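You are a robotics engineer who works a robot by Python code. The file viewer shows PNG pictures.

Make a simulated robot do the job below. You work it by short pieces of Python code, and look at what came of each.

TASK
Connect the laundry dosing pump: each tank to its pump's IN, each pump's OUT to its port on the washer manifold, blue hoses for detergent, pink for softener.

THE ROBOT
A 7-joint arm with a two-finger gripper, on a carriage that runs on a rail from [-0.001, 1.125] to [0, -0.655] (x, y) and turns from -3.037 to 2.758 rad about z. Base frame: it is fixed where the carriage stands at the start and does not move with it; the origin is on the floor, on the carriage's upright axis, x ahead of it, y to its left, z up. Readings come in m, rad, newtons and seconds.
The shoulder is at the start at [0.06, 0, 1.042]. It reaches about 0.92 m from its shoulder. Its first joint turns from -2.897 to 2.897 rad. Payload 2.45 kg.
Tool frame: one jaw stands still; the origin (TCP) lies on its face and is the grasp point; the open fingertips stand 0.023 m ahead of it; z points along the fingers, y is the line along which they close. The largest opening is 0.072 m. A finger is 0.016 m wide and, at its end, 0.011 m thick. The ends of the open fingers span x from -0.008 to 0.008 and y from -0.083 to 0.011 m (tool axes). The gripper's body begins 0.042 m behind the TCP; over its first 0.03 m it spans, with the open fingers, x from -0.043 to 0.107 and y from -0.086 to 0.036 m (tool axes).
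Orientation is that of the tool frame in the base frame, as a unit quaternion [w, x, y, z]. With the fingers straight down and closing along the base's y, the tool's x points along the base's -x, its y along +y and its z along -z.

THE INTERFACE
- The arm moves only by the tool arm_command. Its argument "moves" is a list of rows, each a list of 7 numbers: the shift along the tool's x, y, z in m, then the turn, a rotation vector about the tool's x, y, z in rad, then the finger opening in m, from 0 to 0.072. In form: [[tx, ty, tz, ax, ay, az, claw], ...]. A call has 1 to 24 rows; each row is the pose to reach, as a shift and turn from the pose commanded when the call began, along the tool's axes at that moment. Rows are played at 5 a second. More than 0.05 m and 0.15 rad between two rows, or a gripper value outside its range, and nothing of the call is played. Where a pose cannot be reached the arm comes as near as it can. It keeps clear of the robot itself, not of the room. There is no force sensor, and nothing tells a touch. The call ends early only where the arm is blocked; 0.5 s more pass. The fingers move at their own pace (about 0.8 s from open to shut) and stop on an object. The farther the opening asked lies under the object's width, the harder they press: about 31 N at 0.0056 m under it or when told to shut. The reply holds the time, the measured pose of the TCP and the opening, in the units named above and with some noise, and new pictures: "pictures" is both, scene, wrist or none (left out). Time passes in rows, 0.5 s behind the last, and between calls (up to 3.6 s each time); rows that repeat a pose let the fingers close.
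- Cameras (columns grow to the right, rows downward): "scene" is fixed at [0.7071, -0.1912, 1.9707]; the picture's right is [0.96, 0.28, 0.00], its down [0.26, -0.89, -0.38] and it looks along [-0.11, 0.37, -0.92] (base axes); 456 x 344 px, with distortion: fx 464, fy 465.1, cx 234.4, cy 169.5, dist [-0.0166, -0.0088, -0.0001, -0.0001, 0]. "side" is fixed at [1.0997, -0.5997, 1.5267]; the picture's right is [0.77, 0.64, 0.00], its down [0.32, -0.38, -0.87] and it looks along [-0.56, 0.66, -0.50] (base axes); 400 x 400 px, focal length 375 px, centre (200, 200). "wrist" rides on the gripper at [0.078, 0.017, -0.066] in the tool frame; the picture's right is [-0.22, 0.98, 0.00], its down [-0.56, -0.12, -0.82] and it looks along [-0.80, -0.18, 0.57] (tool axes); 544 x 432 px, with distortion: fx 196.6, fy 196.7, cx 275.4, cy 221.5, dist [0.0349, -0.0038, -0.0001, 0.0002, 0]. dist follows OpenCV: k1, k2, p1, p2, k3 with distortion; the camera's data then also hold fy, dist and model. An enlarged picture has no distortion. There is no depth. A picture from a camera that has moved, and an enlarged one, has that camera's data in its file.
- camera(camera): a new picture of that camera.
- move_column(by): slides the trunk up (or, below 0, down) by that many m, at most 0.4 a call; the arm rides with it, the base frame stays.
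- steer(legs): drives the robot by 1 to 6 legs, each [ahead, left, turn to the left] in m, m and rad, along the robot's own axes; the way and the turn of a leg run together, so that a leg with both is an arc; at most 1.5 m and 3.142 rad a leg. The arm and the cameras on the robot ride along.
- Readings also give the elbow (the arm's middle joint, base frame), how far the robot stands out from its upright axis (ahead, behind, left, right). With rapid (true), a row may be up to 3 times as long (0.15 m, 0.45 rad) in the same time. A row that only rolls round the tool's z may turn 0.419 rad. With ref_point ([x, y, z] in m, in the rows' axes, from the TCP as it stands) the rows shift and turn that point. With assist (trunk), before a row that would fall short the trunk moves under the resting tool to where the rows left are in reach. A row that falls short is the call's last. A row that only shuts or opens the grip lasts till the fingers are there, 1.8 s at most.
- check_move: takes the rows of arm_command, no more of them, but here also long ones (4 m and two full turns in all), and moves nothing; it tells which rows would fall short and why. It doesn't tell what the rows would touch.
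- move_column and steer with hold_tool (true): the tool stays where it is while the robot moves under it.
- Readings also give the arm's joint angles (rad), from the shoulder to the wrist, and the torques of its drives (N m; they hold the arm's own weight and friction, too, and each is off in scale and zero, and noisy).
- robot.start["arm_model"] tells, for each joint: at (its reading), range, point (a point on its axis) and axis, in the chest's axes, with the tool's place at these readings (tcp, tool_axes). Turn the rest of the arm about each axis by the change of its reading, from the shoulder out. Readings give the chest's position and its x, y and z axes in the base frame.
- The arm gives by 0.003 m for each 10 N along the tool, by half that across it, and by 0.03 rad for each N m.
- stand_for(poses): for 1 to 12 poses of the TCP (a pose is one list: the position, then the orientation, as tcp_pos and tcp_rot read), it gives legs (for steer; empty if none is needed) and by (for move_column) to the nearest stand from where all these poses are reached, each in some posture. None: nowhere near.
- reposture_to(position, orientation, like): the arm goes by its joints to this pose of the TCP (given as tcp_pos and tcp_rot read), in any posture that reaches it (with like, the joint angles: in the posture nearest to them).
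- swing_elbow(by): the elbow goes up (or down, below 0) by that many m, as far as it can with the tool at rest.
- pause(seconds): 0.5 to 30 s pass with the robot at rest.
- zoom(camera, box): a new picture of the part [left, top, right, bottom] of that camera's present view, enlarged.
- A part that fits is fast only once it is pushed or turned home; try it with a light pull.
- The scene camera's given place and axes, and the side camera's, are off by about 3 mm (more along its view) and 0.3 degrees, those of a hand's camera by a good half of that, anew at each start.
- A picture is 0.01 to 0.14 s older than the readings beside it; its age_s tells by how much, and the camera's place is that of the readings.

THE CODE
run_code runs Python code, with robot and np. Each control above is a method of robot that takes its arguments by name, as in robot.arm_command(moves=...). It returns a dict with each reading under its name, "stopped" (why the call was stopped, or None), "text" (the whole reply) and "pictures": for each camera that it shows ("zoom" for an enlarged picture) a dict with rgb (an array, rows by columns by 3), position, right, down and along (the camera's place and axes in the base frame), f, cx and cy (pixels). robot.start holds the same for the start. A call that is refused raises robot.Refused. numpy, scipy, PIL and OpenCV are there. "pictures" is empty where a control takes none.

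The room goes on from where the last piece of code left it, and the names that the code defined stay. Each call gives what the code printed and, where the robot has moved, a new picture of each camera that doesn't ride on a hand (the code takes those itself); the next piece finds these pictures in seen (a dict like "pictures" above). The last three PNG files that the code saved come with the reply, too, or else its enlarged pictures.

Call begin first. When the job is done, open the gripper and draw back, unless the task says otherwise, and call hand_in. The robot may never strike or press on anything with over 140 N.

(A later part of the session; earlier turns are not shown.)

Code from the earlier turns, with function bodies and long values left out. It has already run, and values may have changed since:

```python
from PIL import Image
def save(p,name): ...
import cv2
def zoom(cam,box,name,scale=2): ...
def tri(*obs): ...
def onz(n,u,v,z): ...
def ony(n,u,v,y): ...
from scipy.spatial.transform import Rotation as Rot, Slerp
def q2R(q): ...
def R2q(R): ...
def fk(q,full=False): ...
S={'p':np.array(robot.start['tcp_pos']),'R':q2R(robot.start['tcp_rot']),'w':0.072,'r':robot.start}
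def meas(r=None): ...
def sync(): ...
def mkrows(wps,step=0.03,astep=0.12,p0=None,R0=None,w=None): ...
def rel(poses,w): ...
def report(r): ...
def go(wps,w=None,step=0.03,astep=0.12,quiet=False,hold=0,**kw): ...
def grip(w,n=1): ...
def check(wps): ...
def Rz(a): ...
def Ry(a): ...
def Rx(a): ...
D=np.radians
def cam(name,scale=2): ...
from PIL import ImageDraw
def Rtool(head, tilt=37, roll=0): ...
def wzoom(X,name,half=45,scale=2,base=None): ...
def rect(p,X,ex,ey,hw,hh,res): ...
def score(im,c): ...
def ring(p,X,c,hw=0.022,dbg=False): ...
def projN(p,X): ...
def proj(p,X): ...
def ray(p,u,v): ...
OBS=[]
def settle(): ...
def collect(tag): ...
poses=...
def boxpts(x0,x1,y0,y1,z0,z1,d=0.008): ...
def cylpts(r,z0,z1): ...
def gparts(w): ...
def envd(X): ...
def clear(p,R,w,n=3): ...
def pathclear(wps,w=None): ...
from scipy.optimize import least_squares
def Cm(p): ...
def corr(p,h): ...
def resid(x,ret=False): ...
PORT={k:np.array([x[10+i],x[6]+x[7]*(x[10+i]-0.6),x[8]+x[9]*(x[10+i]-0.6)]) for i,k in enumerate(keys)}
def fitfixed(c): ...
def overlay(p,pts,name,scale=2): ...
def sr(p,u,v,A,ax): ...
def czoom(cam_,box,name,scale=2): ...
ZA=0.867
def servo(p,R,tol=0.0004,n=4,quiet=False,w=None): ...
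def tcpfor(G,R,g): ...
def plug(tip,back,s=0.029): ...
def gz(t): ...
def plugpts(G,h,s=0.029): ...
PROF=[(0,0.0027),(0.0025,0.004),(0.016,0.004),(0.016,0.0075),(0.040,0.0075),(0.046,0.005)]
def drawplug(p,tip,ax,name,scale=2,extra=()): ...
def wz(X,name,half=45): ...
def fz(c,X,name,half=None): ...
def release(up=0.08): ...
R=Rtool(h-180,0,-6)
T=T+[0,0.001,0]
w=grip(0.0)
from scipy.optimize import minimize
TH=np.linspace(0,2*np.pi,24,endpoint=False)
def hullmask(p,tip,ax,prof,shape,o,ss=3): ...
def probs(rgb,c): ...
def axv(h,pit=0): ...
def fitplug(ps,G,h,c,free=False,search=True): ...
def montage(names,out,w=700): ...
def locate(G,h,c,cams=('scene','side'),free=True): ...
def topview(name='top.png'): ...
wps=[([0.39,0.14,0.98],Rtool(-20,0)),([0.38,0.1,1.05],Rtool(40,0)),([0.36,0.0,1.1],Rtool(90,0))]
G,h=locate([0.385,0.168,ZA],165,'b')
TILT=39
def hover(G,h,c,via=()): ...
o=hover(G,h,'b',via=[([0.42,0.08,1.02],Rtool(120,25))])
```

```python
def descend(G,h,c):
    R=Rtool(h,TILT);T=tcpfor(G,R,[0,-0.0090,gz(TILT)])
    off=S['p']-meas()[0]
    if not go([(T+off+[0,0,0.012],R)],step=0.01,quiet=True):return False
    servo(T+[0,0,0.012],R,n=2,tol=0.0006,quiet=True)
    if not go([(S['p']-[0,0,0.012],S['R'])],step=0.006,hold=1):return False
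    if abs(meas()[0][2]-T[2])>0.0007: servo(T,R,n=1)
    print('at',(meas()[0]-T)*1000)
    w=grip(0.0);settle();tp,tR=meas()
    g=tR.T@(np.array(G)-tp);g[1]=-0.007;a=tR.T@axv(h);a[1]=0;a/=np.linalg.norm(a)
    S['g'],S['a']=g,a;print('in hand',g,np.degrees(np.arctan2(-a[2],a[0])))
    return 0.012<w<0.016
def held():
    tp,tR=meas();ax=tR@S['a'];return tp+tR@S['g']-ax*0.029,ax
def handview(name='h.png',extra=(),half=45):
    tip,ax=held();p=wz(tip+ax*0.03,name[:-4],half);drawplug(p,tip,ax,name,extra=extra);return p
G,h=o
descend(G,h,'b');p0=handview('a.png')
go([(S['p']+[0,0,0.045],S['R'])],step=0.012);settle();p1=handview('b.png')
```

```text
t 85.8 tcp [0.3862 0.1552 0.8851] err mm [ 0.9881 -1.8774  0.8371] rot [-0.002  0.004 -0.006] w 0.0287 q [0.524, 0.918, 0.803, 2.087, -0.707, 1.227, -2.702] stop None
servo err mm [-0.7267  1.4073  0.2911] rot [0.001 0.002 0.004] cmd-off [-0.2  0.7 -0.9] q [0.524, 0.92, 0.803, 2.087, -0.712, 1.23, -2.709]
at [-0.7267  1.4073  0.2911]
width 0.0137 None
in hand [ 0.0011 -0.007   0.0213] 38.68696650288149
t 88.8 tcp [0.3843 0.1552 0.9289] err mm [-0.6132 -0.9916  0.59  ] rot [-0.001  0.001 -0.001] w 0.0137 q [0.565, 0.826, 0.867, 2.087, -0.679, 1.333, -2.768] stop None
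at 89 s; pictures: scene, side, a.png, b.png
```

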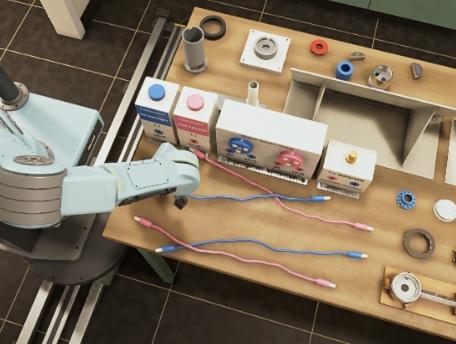

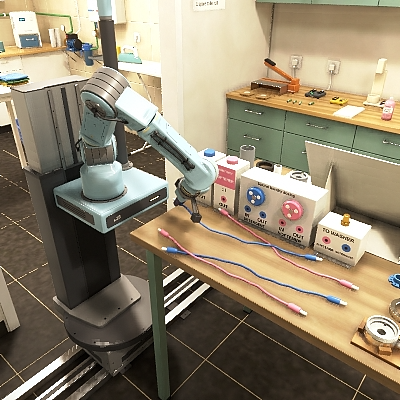

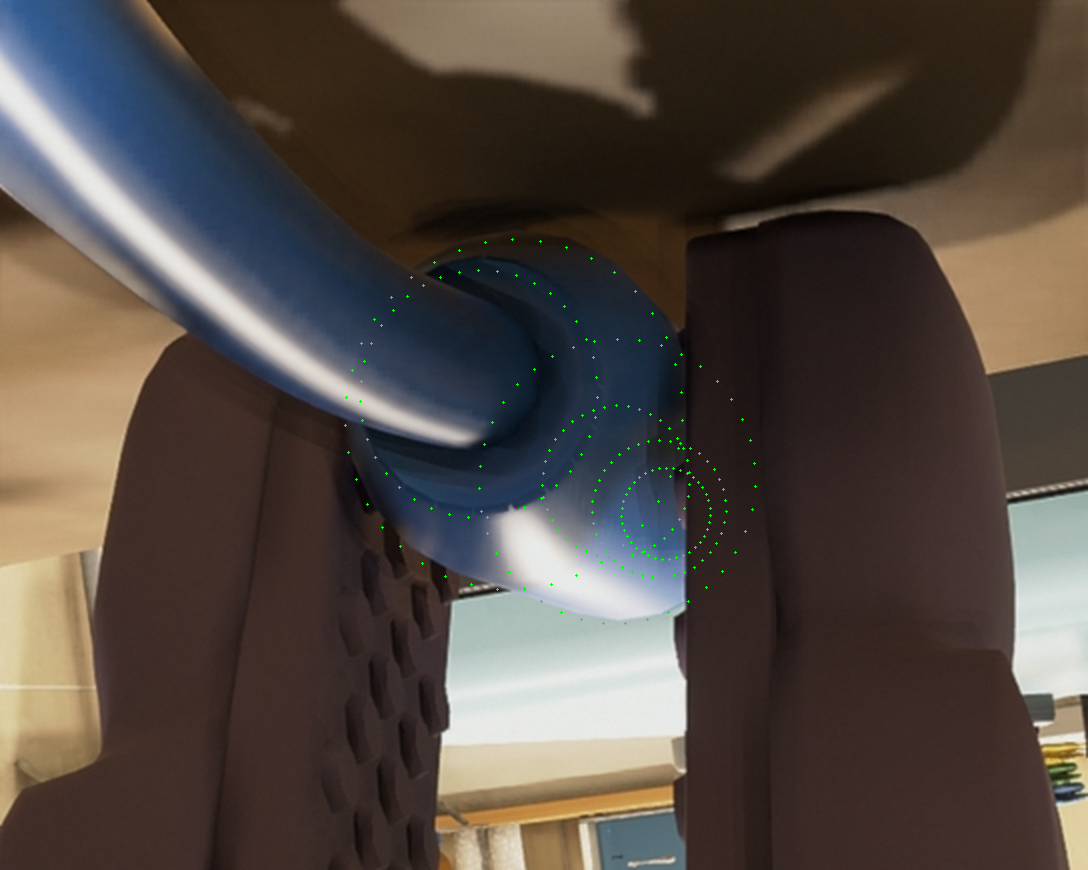

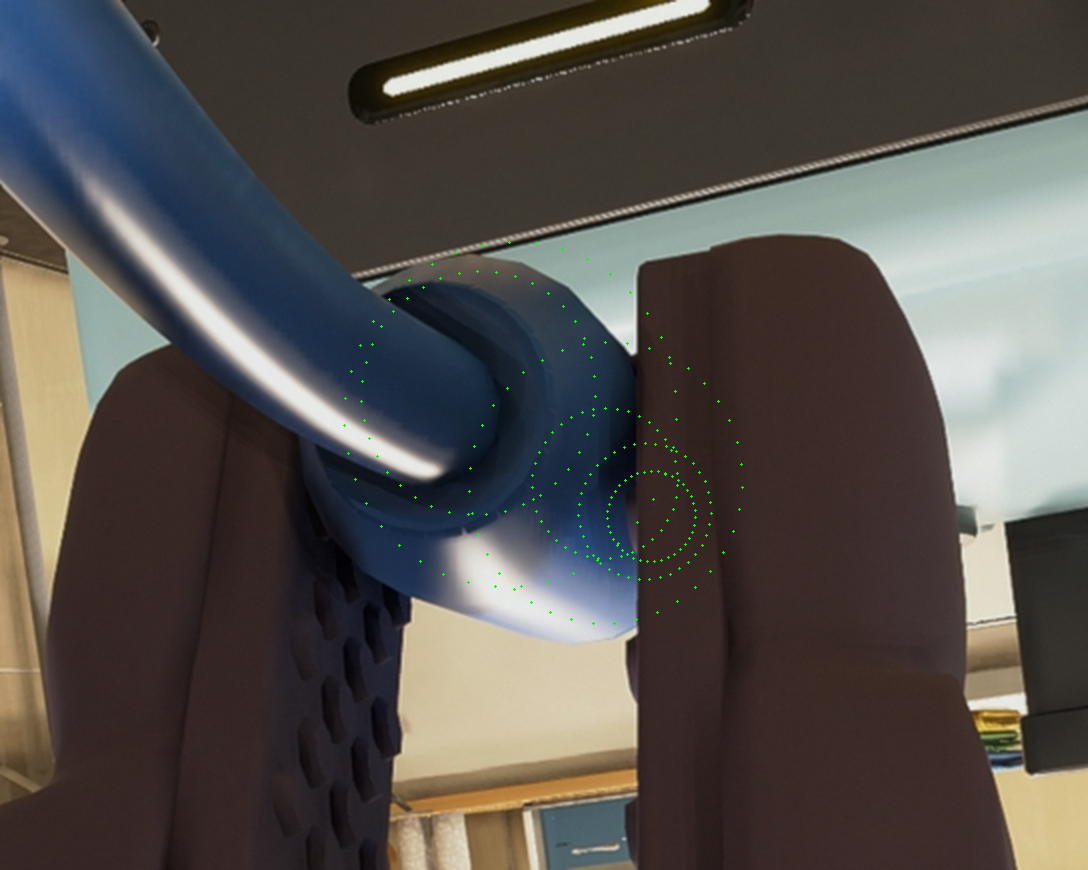

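```python
for i in range(4):
    p=robot.camera(camera='wrist')['pictures']['wrist'];tp,tR=meas()
    print(tp,S['r']['tcp_rot'],p['position'],tR.T@(p['position']-tp),tR.T@p['along'],tR.T@p['right'])
    settle()
for o in OBS:
    tp,tR=o['tcp'];p=o['p'];print(tR.T@(p['position']-tp),tR.T@p['along'],tR.T@p['right'])
```

```text
[0.3845 0.1553 0.9284] [-0.035, 0.938, -0.1, -0.331] [0.4833 0.1183 0.9302] [ 0.0801  0.0154 -0.0669] [-0.8006 -0.1793  0.5715] [-0.2178  0.9759  0.0011]
[0.3845 0.1553 0.9284] [-0.035, 0.938, -0.1, -0.331] [0.4833 0.1183 0.9302] [ 0.0801  0.0154 -0.0669] [-0.8008 -0.1792  0.5715] [-0.2178  0.9759  0.001 ]
[0.3845 0.1553 0.9284] [-0.035, 0.938, -0.1, -0.331] [0.4833 0.1183 0.9302] [ 0.0801  0.0154 -0.0669] [-0.8007 -0.1793  0.5716] [-0.2177  0.9759  0.0011]
[0.3845 0.1553 0.9284] [-0.035, 0.938, -0.1, -0.331] [0.4833 0.1183 0.9302] [ 0.0801  0.0154 -0.0669] [-0.8007 -0.1793  0.5716] [-0.2178  0.9759  0.0011]
[ 0.0766  0.0156 -0.0652] [-0.7993 -0.1769  0.5742] [-0.2179  0.976  -0.0024]
[ 0.0757  0.0155 -0.0637] [-0.7988 -0.1766  0.5751] [-0.2174  0.9761 -0.0024]
[ 0.077   0.0175 -0.0653] [-0.8009 -0.1756  0.5725] [-0.2156  0.9765 -0.0021]
[ 0.0783  0.0182 -0.0668] [-0.7997 -0.1786  0.5733] [-0.2174  0.9761  0.0008]
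[ 0.0769  0.0178 -0.0654] [-0.7997 -0.1779  0.5735] [-0.2169  0.9762  0.0004]
[ 0.077   0.0169 -0.0653] [-0.7996 -0.1777  0.5735] [-0.2163  0.9763  0.0011]
[ 0.0764  0.0159 -0.0652] [-0.8012 -0.1786  0.5711] [-0.218   0.9759 -0.0007]
[ 0.0773  0.017  -0.0653] [-0.8015 -0.1787  0.5707] [-0.2176  0.976  -0.0001]
[ 0.0771  0.0155 -0.0642] [-0.7987 -0.1778  0.575 ] [-0.2162  0.9764  0.0014]
[ 0.0767  0.0164 -0.0654] [-0.8002 -0.1756  0.5734] [-0.2164  0.9763 -0.0032]
[ 0.0769  0.0165 -0.0648] [-0.7981 -0.1788  0.5755] [-0.2183  0.9759  0.0006]
[ 0.0791  0.017  -0.0653] [-0.8003 -0.1773  0.5727] [-0.217   0.9761 -0.0009]
[ 0.0769  0.0169 -0.0635] [-0.8003 -0.1746  0.5736] [-0.2149  0.9766 -0.0025]
at 91 s; pictures: scene, side
```

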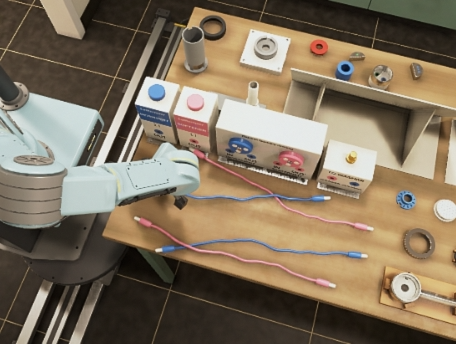

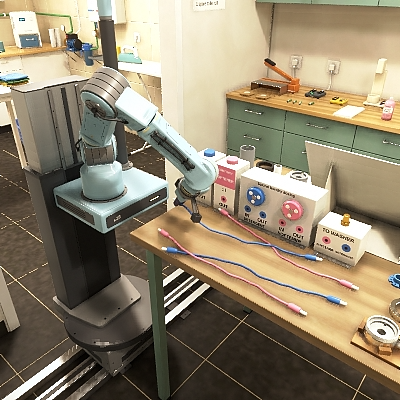

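```python
ya,pa=D(12.5),D(35)
_al=np.array([-np.cos(pa)*np.cos(ya),-np.cos(pa)*np.sin(ya),np.sin(pa)]);_ri=np.array([-np.sin(ya),np.cos(ya),0]);CT=np.c_[_ri,np.cross(_al,_ri),_al];CP=np.array([0.0775,0.0167,-0.0655])
print(CT.T)
def rmeas(r=None):
    r=r or S['r']; return np.array(r['tcp_pos']),q2R(r['tcp_rot'])
def toolof(p):
    R=Rot.from_matrix(Cm(p)@CT.T).as_matrix();return p['position']-R@CP,R
def meas(r=None):
    if r is not None:return rmeas(r)
    return toolof(robot.camera(camera='wrist')['pictures']['wrist'])
for o,(p,a) in zip(OBS,poses):print(((toolof(o['p'])[0]-p)*1000).round(1),((o['tcp'][0]-p)*1000).round(1),Rot.from_matrix(toolof(o['p'])[1]@Rtool(*a).T).as_rotvec().round(3))
def handpic(name='h'):
    p=czoom('wrist',[205,125,315,212],name);p['tool']=meas();return p
p=handpic('a');drawplug(p,*held(),'a.png')
```

```text
[[-0.2164  0.9763  0.    ]
 [-0.56   -0.1241 -0.8192]
 [-0.7997 -0.1773  0.5736]]
[-0.2  0.7 -0.9] [-1.3 -0.3 -1. ] [-0.     0.    -0.001]
[1.3 1.8 0.1] [ 0.2 -0.8  0.7] [-0.004  0.005 -0.001]
[-0.5  0.3 -0.3] [ 0.2 -0.5 -0.6] [-0.003 -0.002 -0.003]
[-1.2 -1.2 -0.3] [ 0.2 -0.2 -1.6] [-0.002  0.002  0.003]
[-1.8  1.5 -0. ] [-0.8  1.  -0.3] [-0.004  0.003  0.   ]
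[ 0.2 -0.7 -0.1] [ 0.5 -1.1 -0.3] [-0.001 -0.004 -0.003]
[-0.2 -0.6  0.1] [-0.8 -1.7 -0.9] [-0.     0.001 -0.002]
[ 0.3  0.7 -0.2] [ 0.4  0.3 -0.3] [-0.003 -0.003 -0.004]
[-0.3  2.4 -0.9] [-1.5  1.3  0.1] [-0.002 -0.002 -0.002]
[0.7 0.8 0.5] [0.8 0.1 0.1] [-0.003  0.004  0.002]
[0.7 0.1 0.1] [-0.2 -0.3  0.5] [-0.002  0.     0.001]
[ 0.8 -1.9 -0.4] [ 0.5 -0.8  0.6] [ 0.001 -0.001 -0.003]
[ 0.6  0.  -0.8] [ 0.2 -1.7  0.4] [ 0.001 -0.002  0.002]
at 91 s; pictures: a.png
```

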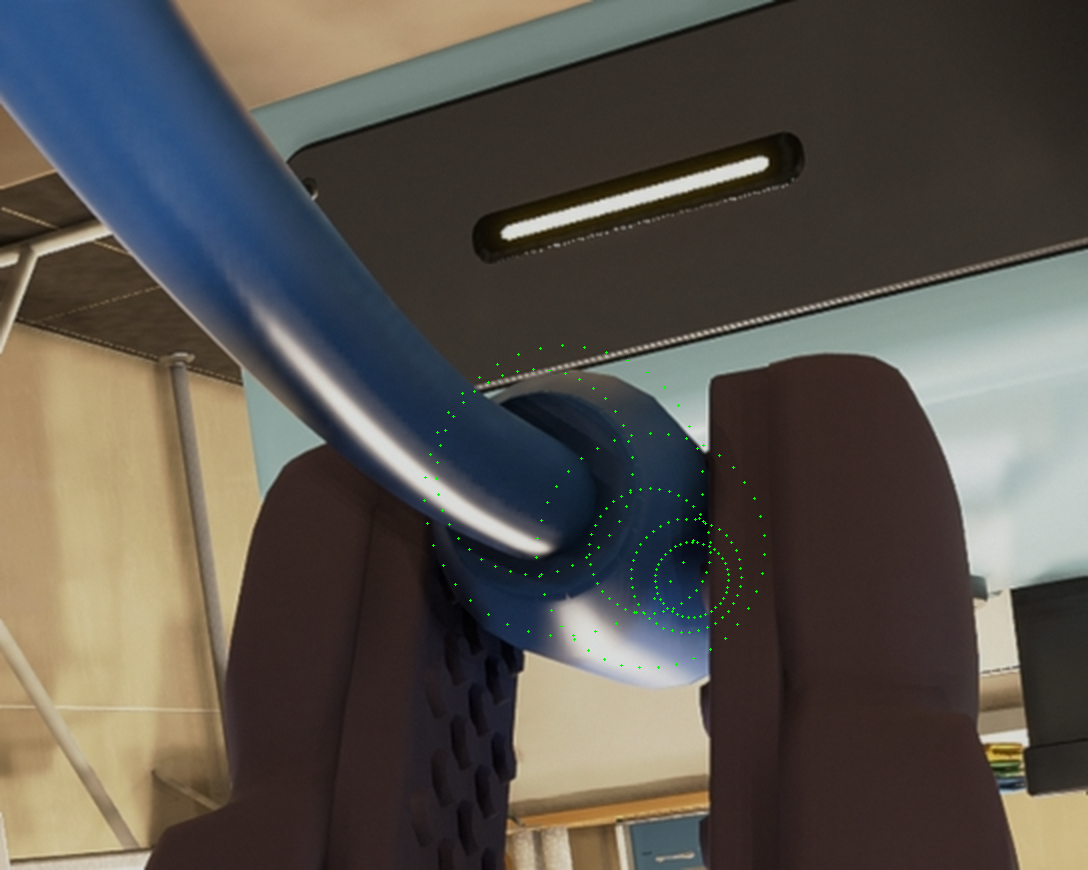

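```python
def handpose(x,g0,a0):
    up=np.cross([0,1,0],a0);up=up if up[2]<0 else -up
    g=g0+up*x[0]*1e-3-a0*x[1]*1e-3+np.array([0,x[2]*1e-3,0])
    a=a0-up*np.tan(D(x[3]))-np.array([0,np.tan(D(x[4])),0]);return g,a/np.linalg.norm(a)
def outlines(p,g,a):
    tp,tR=p['tool'];ax=tR@a;tip=tp+tR@g-ax*0.029
    e1=np.cross(ax,tR[:,1]);e1/=np.linalg.norm(e1);e2=np.cross(ax,e1);t=np.linspace(0,2*np.pi,120,endpoint=False)
    cs=[np.c_[projN(p,tip+ax*s+r*(np.cos(t)[:,None]*e1+np.sin(t)[:,None]*e2))] for s,r in[(0.0163,0.00745),(0.040,0.00745),(0.046,0.005)]]
    return cv2.convexHull(np.concatenate(cs).astype('f4')),cv2.convexHull(cs[2].astype('f4'))
def fithand(p,picks=None,name='h.png',win=12,pri=(2,0.7,0.7,4,0.7)):
    g0,a0=S['g'].copy(),S['a'].copy();x=np.zeros(5)
    f=cv2.GaussianBlur(np.log(p['rgb'].astype('f4')+12),(0,0),0.8)
    for it in range(1 if picks else 3):
        if picks:pts=[(k,((u+.5)/2-.5,(v+.5)/2-.5)) for k,l in enumerate(picks) for u,v in l]
        else:
            pts=[];hs=outlines(p,*handpose(x,g0,a0))
            for k,hl in enumerate(hs):
                c=hl[:,0];c=np.r_[c,c[:1]];L=np.r_[0,np.cumsum(np.linalg.norm(np.diff(c,axis=0),axis=1))];ss=np.arange(0,L[-1],5)
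                q=np.c_[np.interp(ss,L,c[:,0]),np.interp(ss,L,c[:,1])];cen=hs[1][:,0].mean(0)
                for i in range(len(q)):
                    tg=q[(i+1)%len(q)]-q[i-1];n=np.array([tg[1],-tg[0]]);n/=np.linalg.norm(n)
                    if n@(q[i]-q.mean(0))<0:n=-n
                    ang=np.degrees(np.arctan2(n[1],n[0]))
                    if q[i][0]>349 or not(-95<ang<(135 if k==0 else 110)):continue
                    wn=win if it==0 else 5;d=np.arange(-wn,wn+.01,0.5);U=q[i]+d[:,None]*n
                    pr=cv2.remap(f,U[None,:,0].astype('f4'),U[None,:,1].astype('f4'),cv2.INTER_LINEAR)[0]
                    gr=np.linalg.norm(pr[2:]-pr[:-2],axis=1)*(U[1:-1,0]<351);j=gr.argmax()
                    if gr[j]>0.04 and 0<j<len(gr)-1:pts.append((k,tuple(U[j+1])))
        def res(x):
            hs=outlines(p,*handpose(x,g0,a0))
            return np.r_[[cv2.pointPolygonTest(hs[k],(float(u),float(v)),True)/1.5 for k,(u,v) in pts],x/np.array(pri)]
        def jac(x):
            return np.array([(res(x+e*0.05)-res(x-e*0.05))/0.1 for e in np.eye(5)]).T
        def loss(z):
            r=np.empty((3,len(z)));r[0]=np.log1p(z);r[1]=1/(1+z);r[2]=-1/(1+z)**2;r[0,-5:]=z[-5:];r[1,-5:]=1;r[2,-5:]=0;return r
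        s=least_squares(res,x,jac=jac,loss=loss);x=s.x
    g,a=handpose(x,g0,a0);print('hand fit (up,fwd,lat mm; pitch,yaw deg)',x.round(2),'n',len(pts),'med',np.median(np.abs(s.fun[:-5])*1.5).round(2),'g',g,'tilt',np.degrees(np.arctan2(-a[2],a[0])).round(1),'tip',g-a*0.029)
    tp,tR=p['tool'];drawplug(p,tp+tR@(g-a*0.029),tR@a,name);im=Image.open(name);d=ImageDraw.Draw(im)
    for k,(u,v) in pts:d.ellipse([2*u-1,2*v-1,2*u+2,2*v+2],fill='red' if k==0 else 'yellow')
    im.save(name);return g,a
ga=fithand(p,win=16,name='a.png')
gb=fithand(p,picks=[[(520,378),(572,371),(612,380),(652,397),(690,437),(450,580),(488,630),(560,657),(640,683),(668,688),(700,681)],[(505,400),(540,392),(580,403),(612,430),(632,480),(570,594)]],name='b.png')
```

```text
hand fit (up,fwd,lat mm; pitch,yaw deg) [ 1.27 -0.11  0.13  0.33  0.21] n 74 med 0.57 g [ 0.0004 -0.0069  0.0203] tilt 38.4 tip [-0.0223 -0.0068  0.0383]
hand fit (up,fwd,lat mm; pitch,yaw deg) [1.24 0.24 0.11 0.4  0.58] n 17 med 0.89 g [ 0.0002 -0.0069  0.0205] tilt 38.3 tip [-0.0226 -0.0066  0.0385]
at 91 s; pictures: a.png, b.png
```

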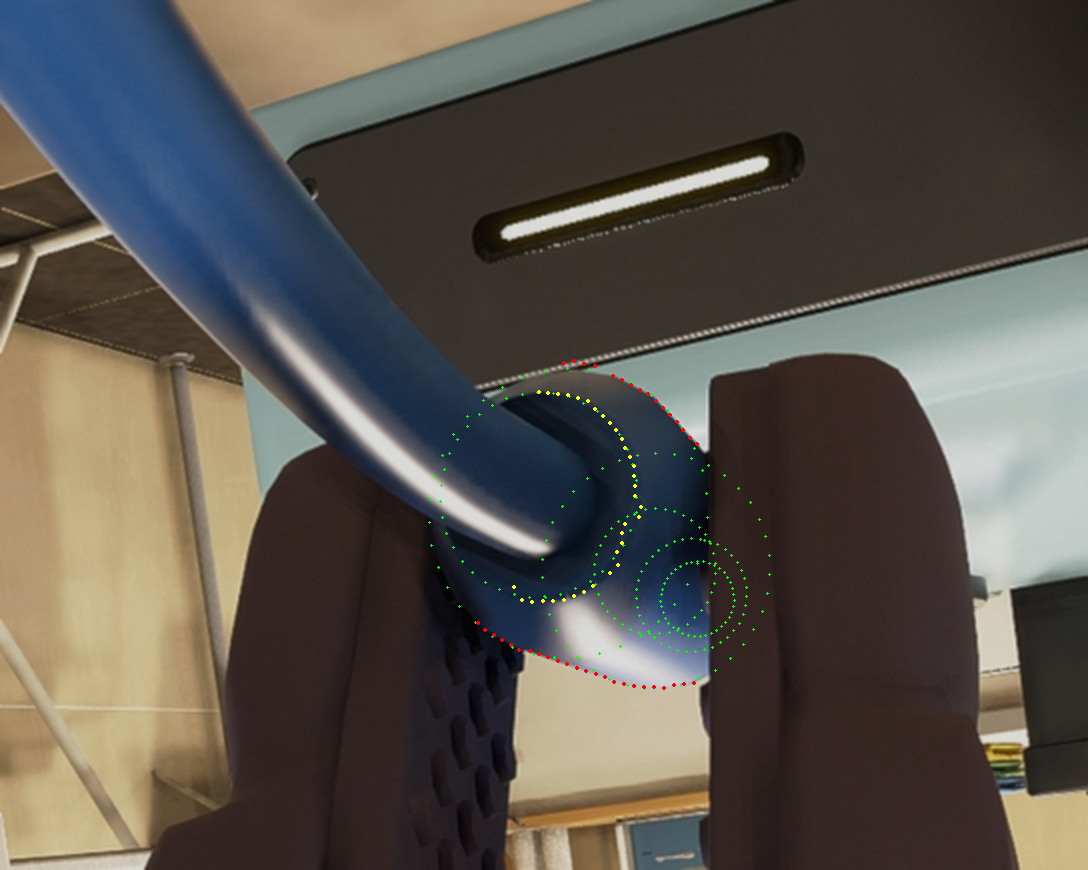

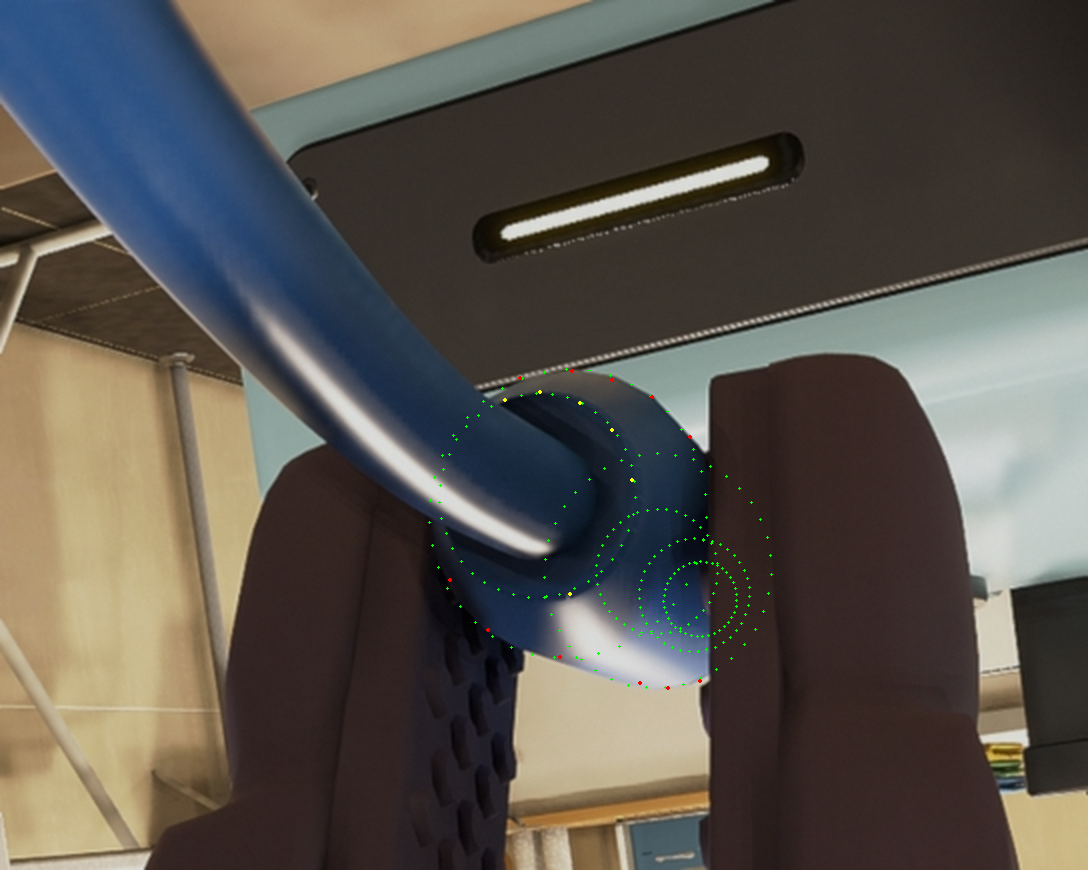

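```python
S['g'],S['a']=ga
def Rins(roll=0,head=90):
    a=S['a'];t=np.degrees(np.arctan2(-a[2],a[0]));R=Rtool(head,t,roll)
    want=axv(head);have=R@a;return Rot.from_rotvec(np.cross(have,want)).as_matrix()@R
def tipto(X,R):return np.array(X,float)-R@(S['g']-S['a']*0.029)
def Rh(head,roll=0):return Rins(roll,head)
k='TD';R=Rins(0)
wps=[(tipto([0.36,0.21,0.915],Rh(130)),Rh(130)),(tipto(PORT[k]-[0,0.025,0],R),R)]
print(pathclear(wps,0.014),clear(tipto(PORT[k]+[0,0.016,0],R),R,0.014,5))
check(wps+[(tipto(PORT[k]+[0,0.02,0],R),R)])
go(wps,step=0.012,astep=0.07);settle()
p=handpic('a');ga=fithand(p,name='a.png',win=8)
p=fz('side',PORT[k],'b');drawplug(p,*held(),'b.png',extra=[PORT[k]])
p=fz('scene',PORT[k],'c');drawplug(p,*held(),'c.png',extra=[PORT[k]]);montage(['b.png','c.png'],'bc.png')
```

```text
(43.0, 'ffix', 'table') [(4.7, 'ffix', 'tank'), (4.8, 'fmov', 'tank'), (20.0, 'motor', 'tank'), (34.0, 'body', 'tank'), (43.0, 'ffix', 'table')]
every row is in reach
t 96.0 tcp [0.369  0.21   0.9258] err mm [ 1.6024 -3.6786  0.2769] rot [-0.002  0.001 -0.002] w 0.0137 q [0.806, 0.756, 1.009, 2.512, 0.3, 0.157, -1.901] stop None
hand fit (up,fwd,lat mm; pitch,yaw deg) [ 0.12 -0.03  0.19  0.12  0.47] n 76 med 0.53 g [ 0.0004 -0.0067  0.0201] tilt 38.2 tip [-0.0224 -0.0063  0.0381]
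at 97 s; pictures: scene, side, a.png, bc.png
```

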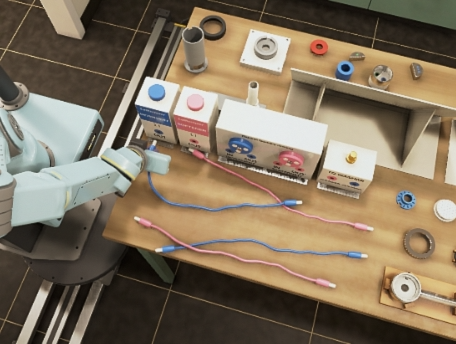

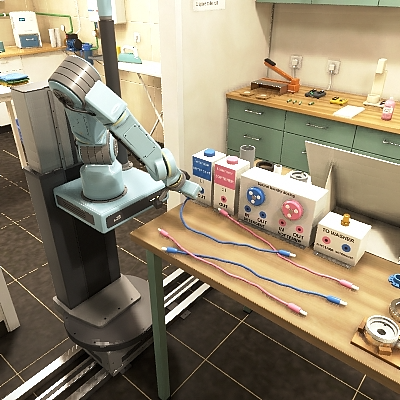

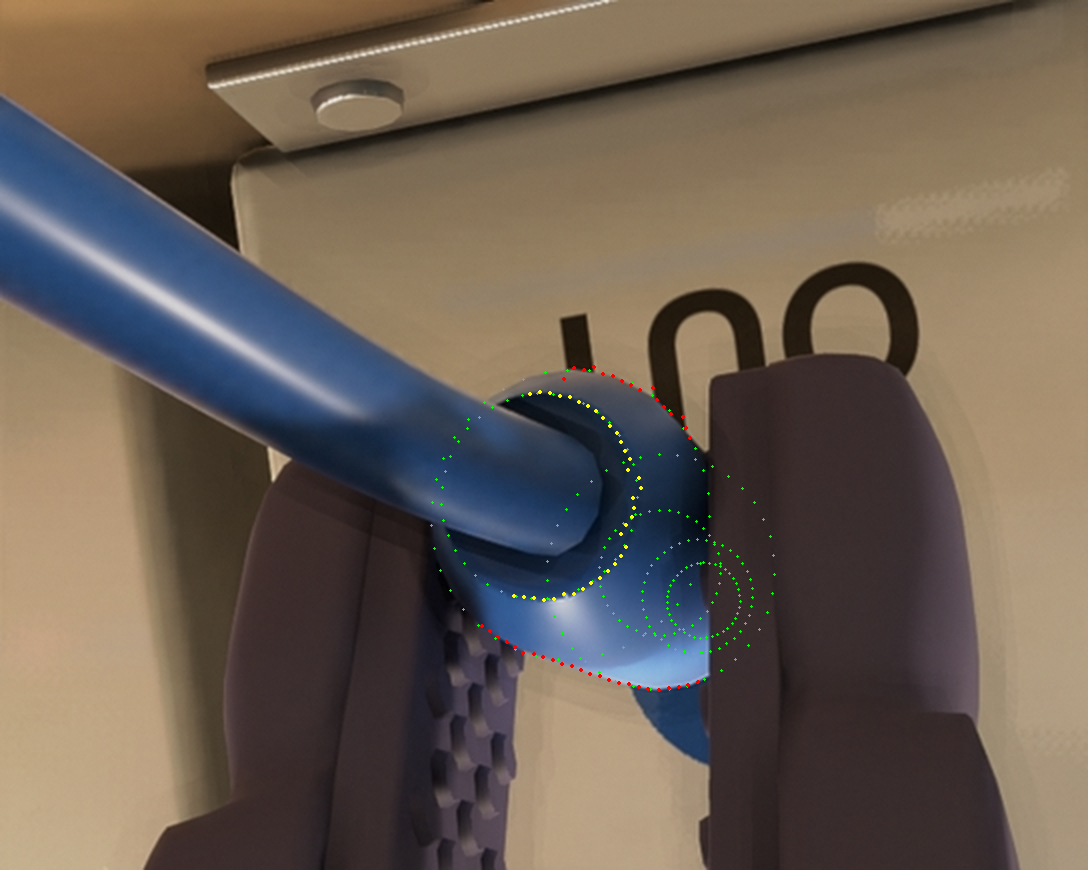

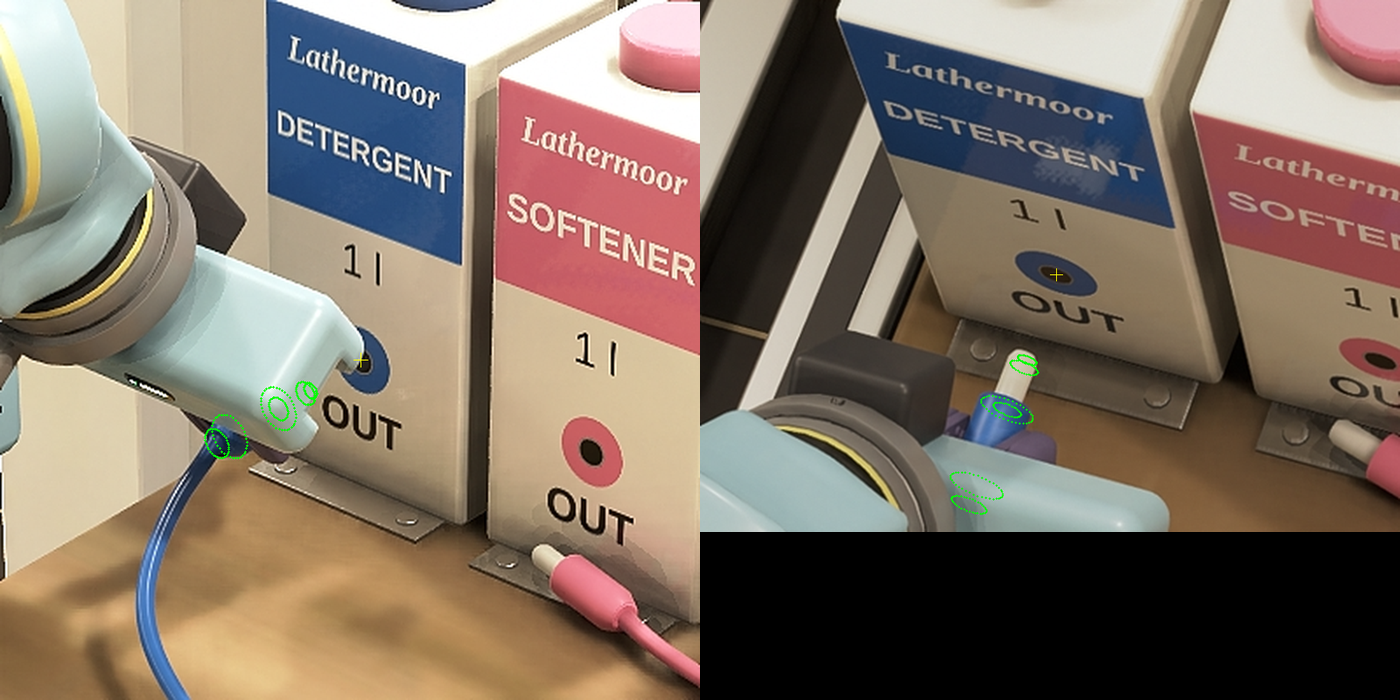

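```python
S['g'],S['a']=ga
def tiperr(k):
    tip,ax=held();e=(tip-PORT[k])*1000;print('tip-port mm',e.round(2),'axis',(-ax).round(3),'q',S['r']['joint angles']);return e
def align(k,gap,roll,bias=(0,0),n=4,tol=0.0004):
    R=Rins(roll);T=tipto(PORT[k]+[bias[0]*1e-3,-gap,bias[1]*1e-3],R)
    mp,mR=meas();off=S['p']-mp
    if np.linalg.norm(T-mp)>0.004:
        if not go([(T+off,R)],step=0.008,hold=1,quiet=True):return False
    for i in range(n):
        tip,ax=held();e=PORT[k]+[bias[0]*1e-3,-gap,bias[1]*1e-3]-tip
        if np.hypot(e[0],e[2])<tol and abs(e[1])<0.0015:break
        if not go([(S['p']+e*[0.8,0.5,0.8],S['R'])],hold=1,quiet=True):return False
    tiperr(k);return True
def ringpts(k,r=0.012):
    return [PORT[k]+r*np.array([np.cos(t),0,np.sin(t)]) for t in np.linspace(0,2*np.pi,24,endpoint=False)]
def portviews(k,side=False):
    p=handpic('a');drawplug(p,*held(),'a.png',extra=ringpts(k))
    p=fz('scene',PORT[k],'c',20);drawplug(p,*held(),'c.png',extra=[PORT[k]])
    if side:
        p=fz('side',PORT[k],'b',20);drawplug(p,*held(),'b.png',extra=[PORT[k]]);montage(['b.png','c.png'],'bc.png')
align('TD',0.005,0);portviews('TD')
```

```text
tip-port mm [ 0.47 -4.44  0.22] axis [ 0.     1.    -0.002] q [0.74, 0.764, 1.021, 2.515, 0.339, 0.096, -1.845]
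at 101 s; pictures: scene, side, a.png, c.png
```

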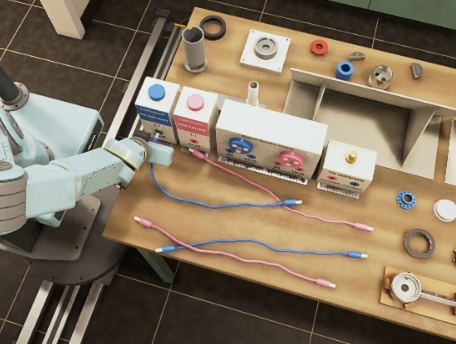

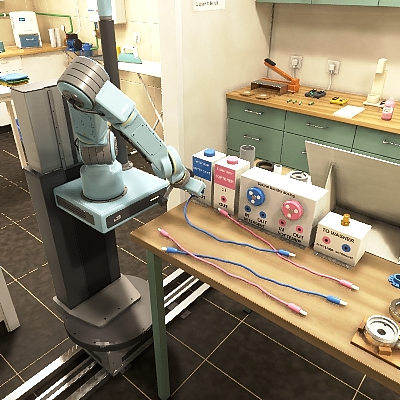

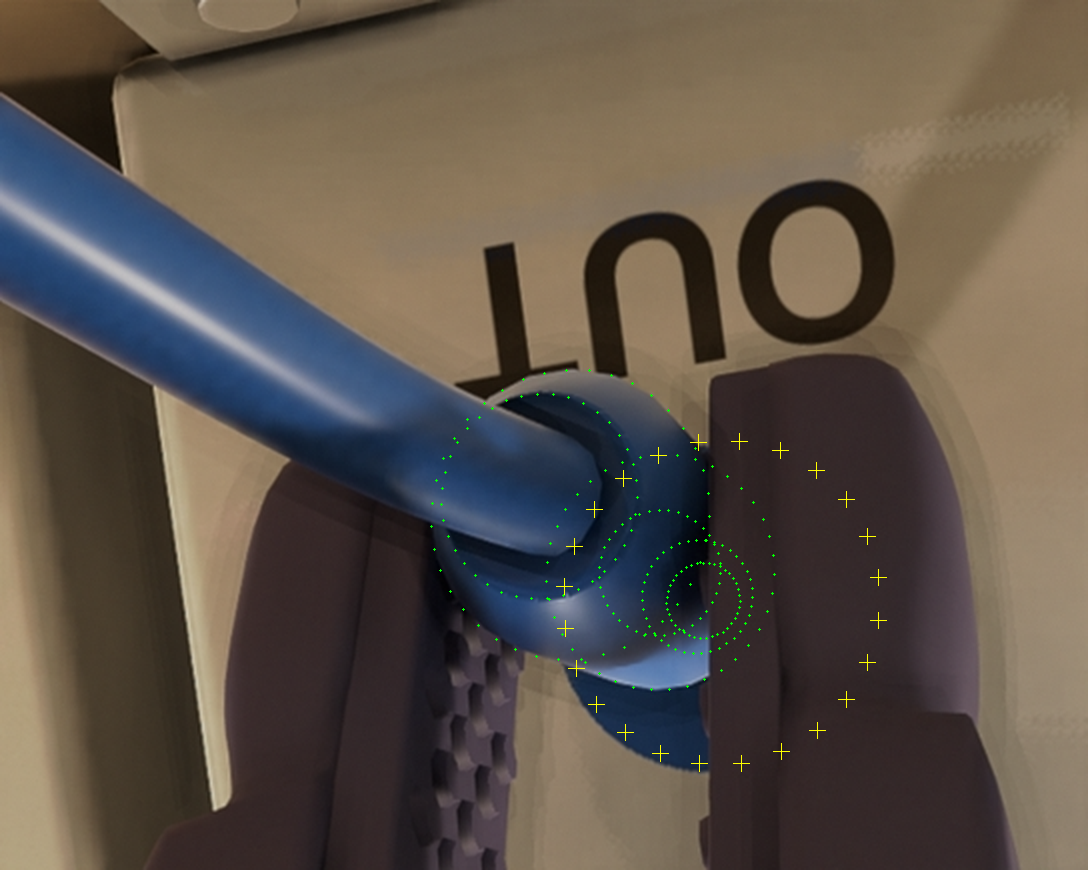

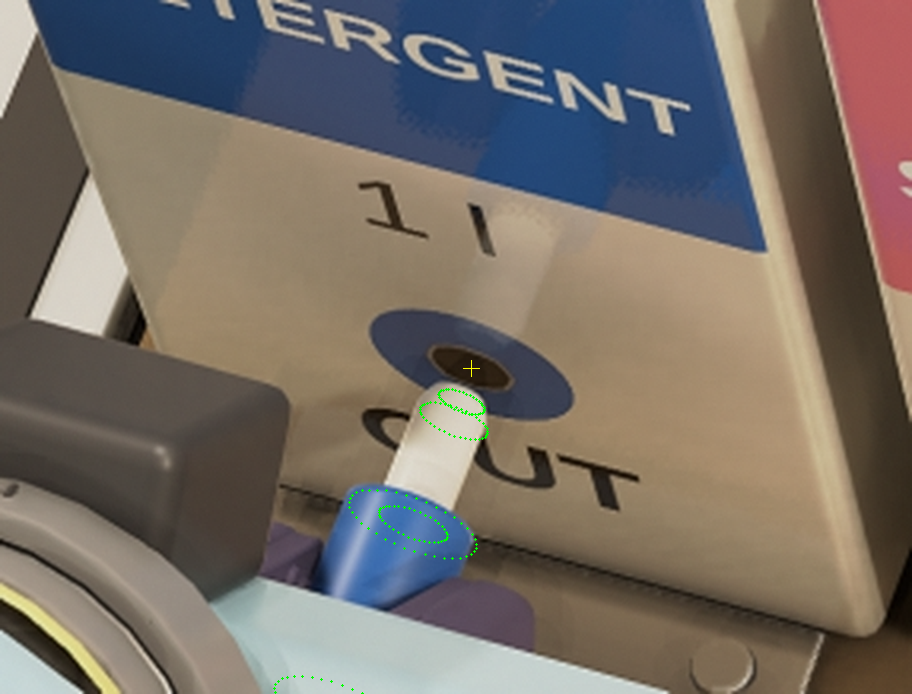

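```python
def push(k,d,step=0.002):
    ok=go([(S['p']+[0,d,0],S['R'])],step=step,quiet=True,hold=1)
    mp,_=meas();tip,ax=held()
    print('push',d,'tip-port',((tip-PORT[k])*1000).round(1),'lag',((S['p']-mp)*1000).round(1),'ax',(-ax).round(3),'tq',S['r']['joint torques'],'w',S['r']['width']);return ok,(tip-PORT[k])[1]
push('TD',0.0)
for d in (0.004,0.004,0.004,0.004):
    ok,dep=push('TD',d)
portviews('TD')
```

```text
push 0.0 tip-port [ 0.6 -4.5  0.2] lag [-0.6  0.8 -0.7] ax [ 0.     1.    -0.002] tq [1.54, -13.99, 5.33, -1.73, 0.05, -0.06, -0.08] w 0.0137
push 0.004 tip-port [-0.4 -1.2 -1.3] lag [0.5 1.4 0.9] ax [ 0.001  1.    -0.001] tq [1.75, -13.9, 5.65, -1.62, 0.06, -0.04, -0.05] w 0.0137
push 0.004 tip-port [ 0.3  3.2 -0.5] lag [-0.3  1.1  0.1] ax [-0.001  1.    -0.002] tq [1.72, -14.68, 5.49, -1.89, 0.07, -0.08, -0.04] w 0.0137
push 0.004 tip-port [ 0.7  6.  -0.4] lag [-0.7  2.3 -0.1] ax [ 0.002  1.    -0.003] tq [0.32, -13.56, 6.33, -2.09, 0.16, -0.18, -0.03] w 0.0137
push 0.004 tip-port [ 0.7 10.  -0. ] lag [-0.6  2.3 -0.4] ax [ 0.002  1.    -0.001] tq [0.06, -14.08, 6.04, -2.27, 0.03, -0.08, -0.05] w 0.0137
at 105 s; pictures: scene, side, a.png, c.png
```

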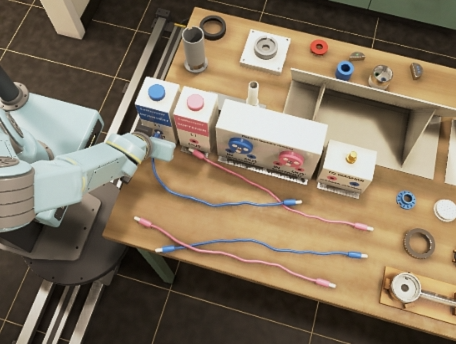

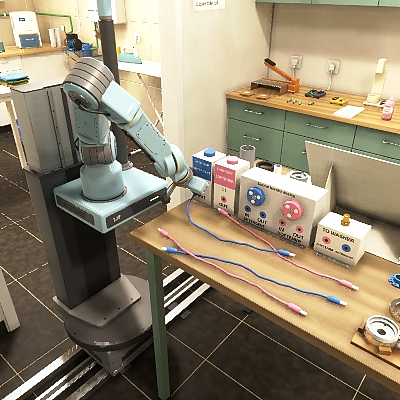

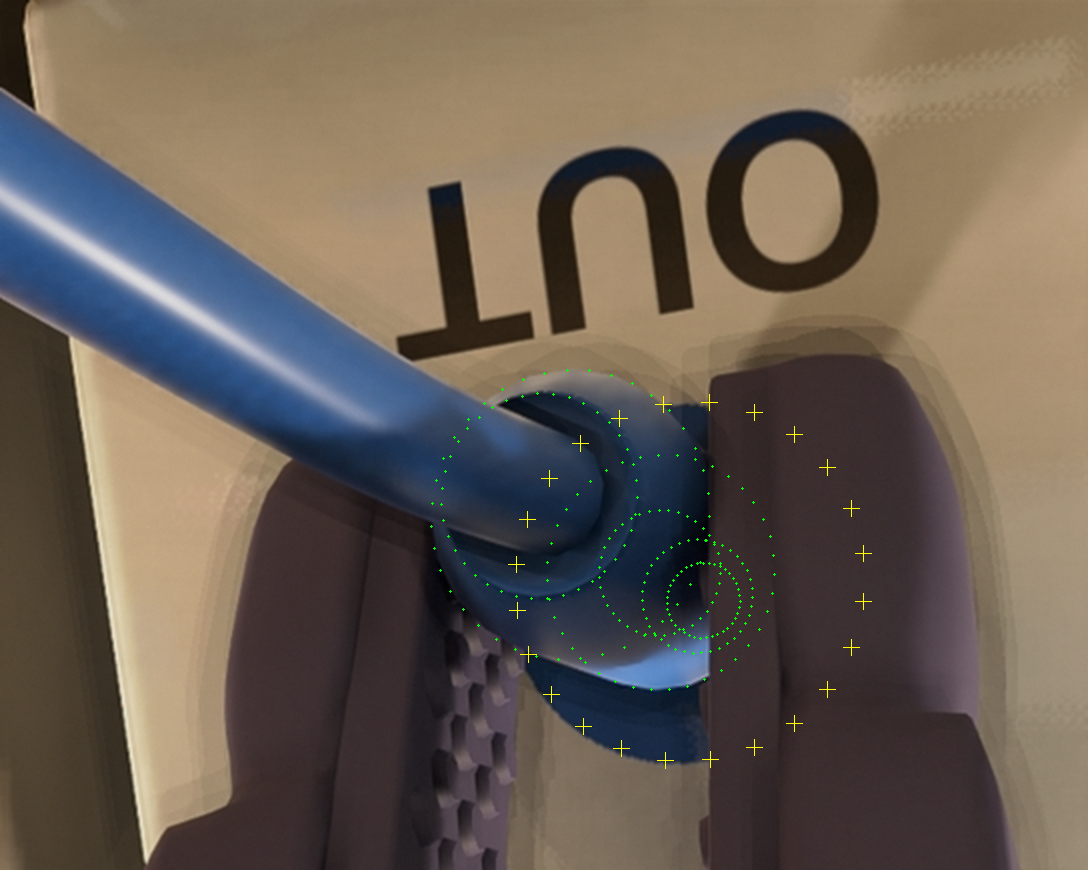

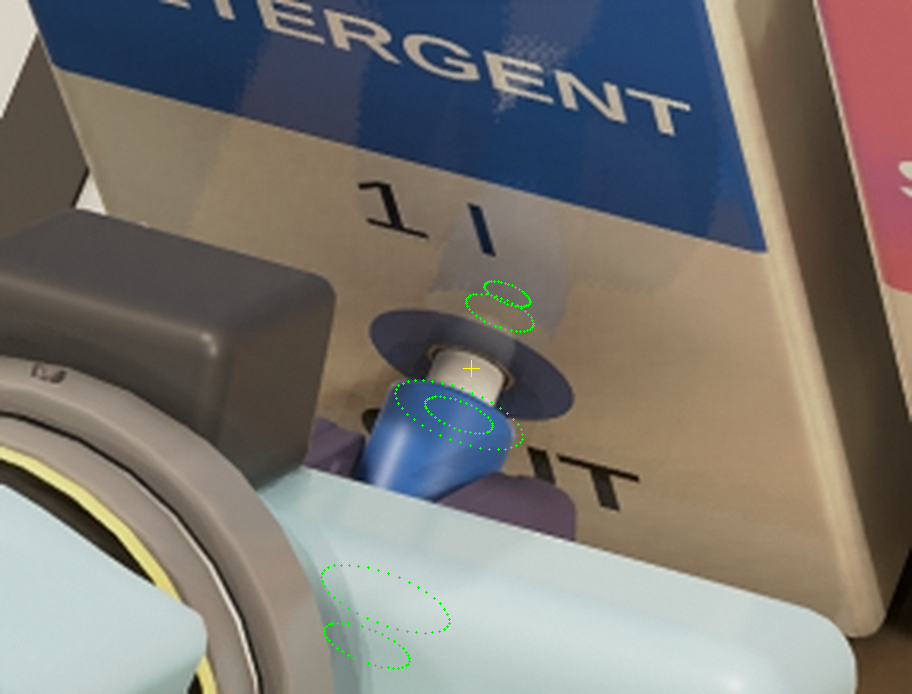

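```python
for d in (0.003,0.002,0.002,0.002,0.002):
    ok,dep=push('TD',d)
portviews('TD')
```

```text
push 0.003 tip-port [-0.5 10.4 -0.5] lag [ 0.6  4.9 -0.1] ax [ 0.002  1.    -0.004] tq [-1.01, -13.73, 7.22, -3.01, 0.11, -0.23, -0.06] w 0.0137
push 0.002 tip-port [ 0.  13.5 -0.4] lag [ 0.1  3.8 -0.1] ax [ 0.002  1.    -0.003] tq [-1.37, -13.19, 7.36, -2.81, 0.15, -0.3, -0.02] w 0.0137
push 0.002 tip-port [ 0.5 15.  -0.2] lag [-0.4  4.3 -0.3] ax [ 0.003  1.    -0.004] tq [-0.85, -13.2, 7.46, -3.04, 0.07, -0.24, -0.03] w 0.0137
push 0.002 tip-port [ 0.5 15.4 -0.2] lag [-0.5  5.8 -0.3] ax [ 0.003  1.    -0.005] tq [-2.47, -13.65, 8.13, -3.33, 0.25, -0.23, 0.0] w 0.0137
push 0.002 tip-port [ 1.7 14.4 -0.2] lag [-1.7  8.8 -0.4] ax [ 0.001  1.    -0.007] tq [-3.42, -13.38, 9.85, -4.04, 0.21, -0.1, 0.03] w 0.0137
at 108 s; pictures: scene, side, a.png, c.png
```

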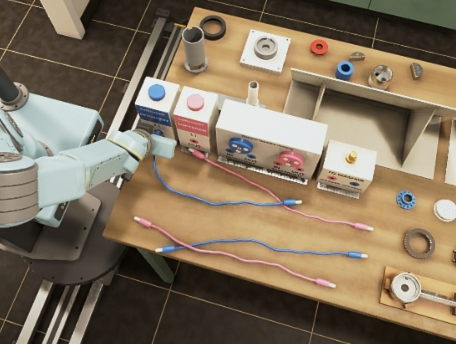

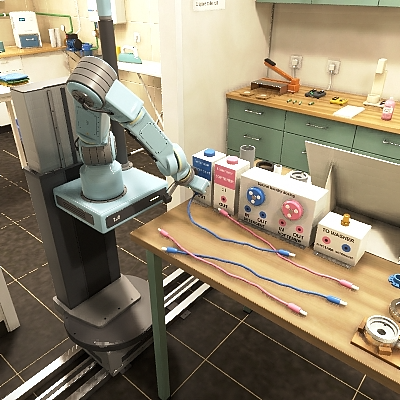

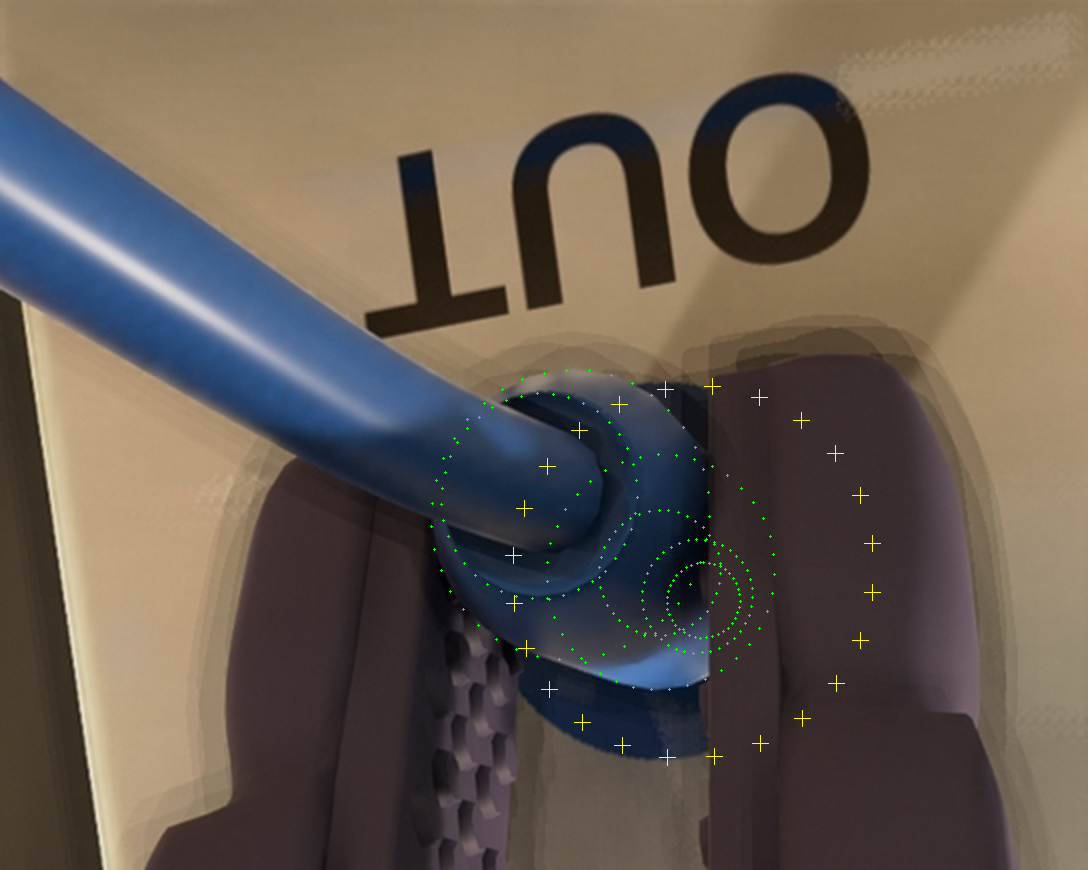

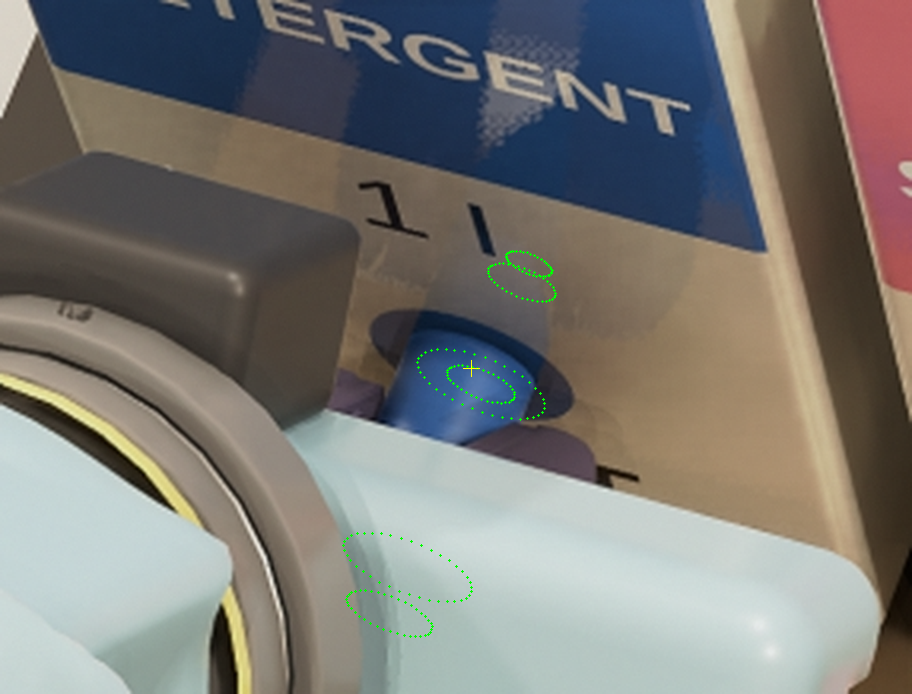

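```python
for d in (-0.007,-0.002,-0.002,-0.001):
    ok,dep=push('TD',d)
p=fz('scene',PORT['TD'],'c',20)
```

```text
push -0.007 tip-port [-0.9 15.3 -0.1] lag [ 0.8  1.  -0.3] ax [-0.001  1.    -0.003] tq [1.46, -14.0, 5.94, -3.31, 0.01, -0.52, -0.03] w 0.0137
push -0.002 tip-port [-0.4 15.4 -0.1] lag [ 0.3 -1.1 -0.4] ax [-0.002  1.    -0.002] tq [3.28, -14.34, 4.28, -2.18, 0.1, -0.59, 0.04] w 0.0137
push -0.002 tip-port [ 0.3 14.4 -0.4] lag [-0.5 -1.9  0.3] ax [-0.007  1.     0.006] tq [5.12, -14.55, 2.26, -2.33, -0.04, -0.8, 0.0] w 0.0137
push -0.001 tip-port [ 1.7 14.8  0.2] lag [-2.  -3.3 -0.2] ax [-0.008  1.     0.008] tq [5.42, -14.65, 1.69, -2.07, -0.05, -0.8, 0.01] w 0.0137
at 110 s; pictures: scene, side, c.png
```

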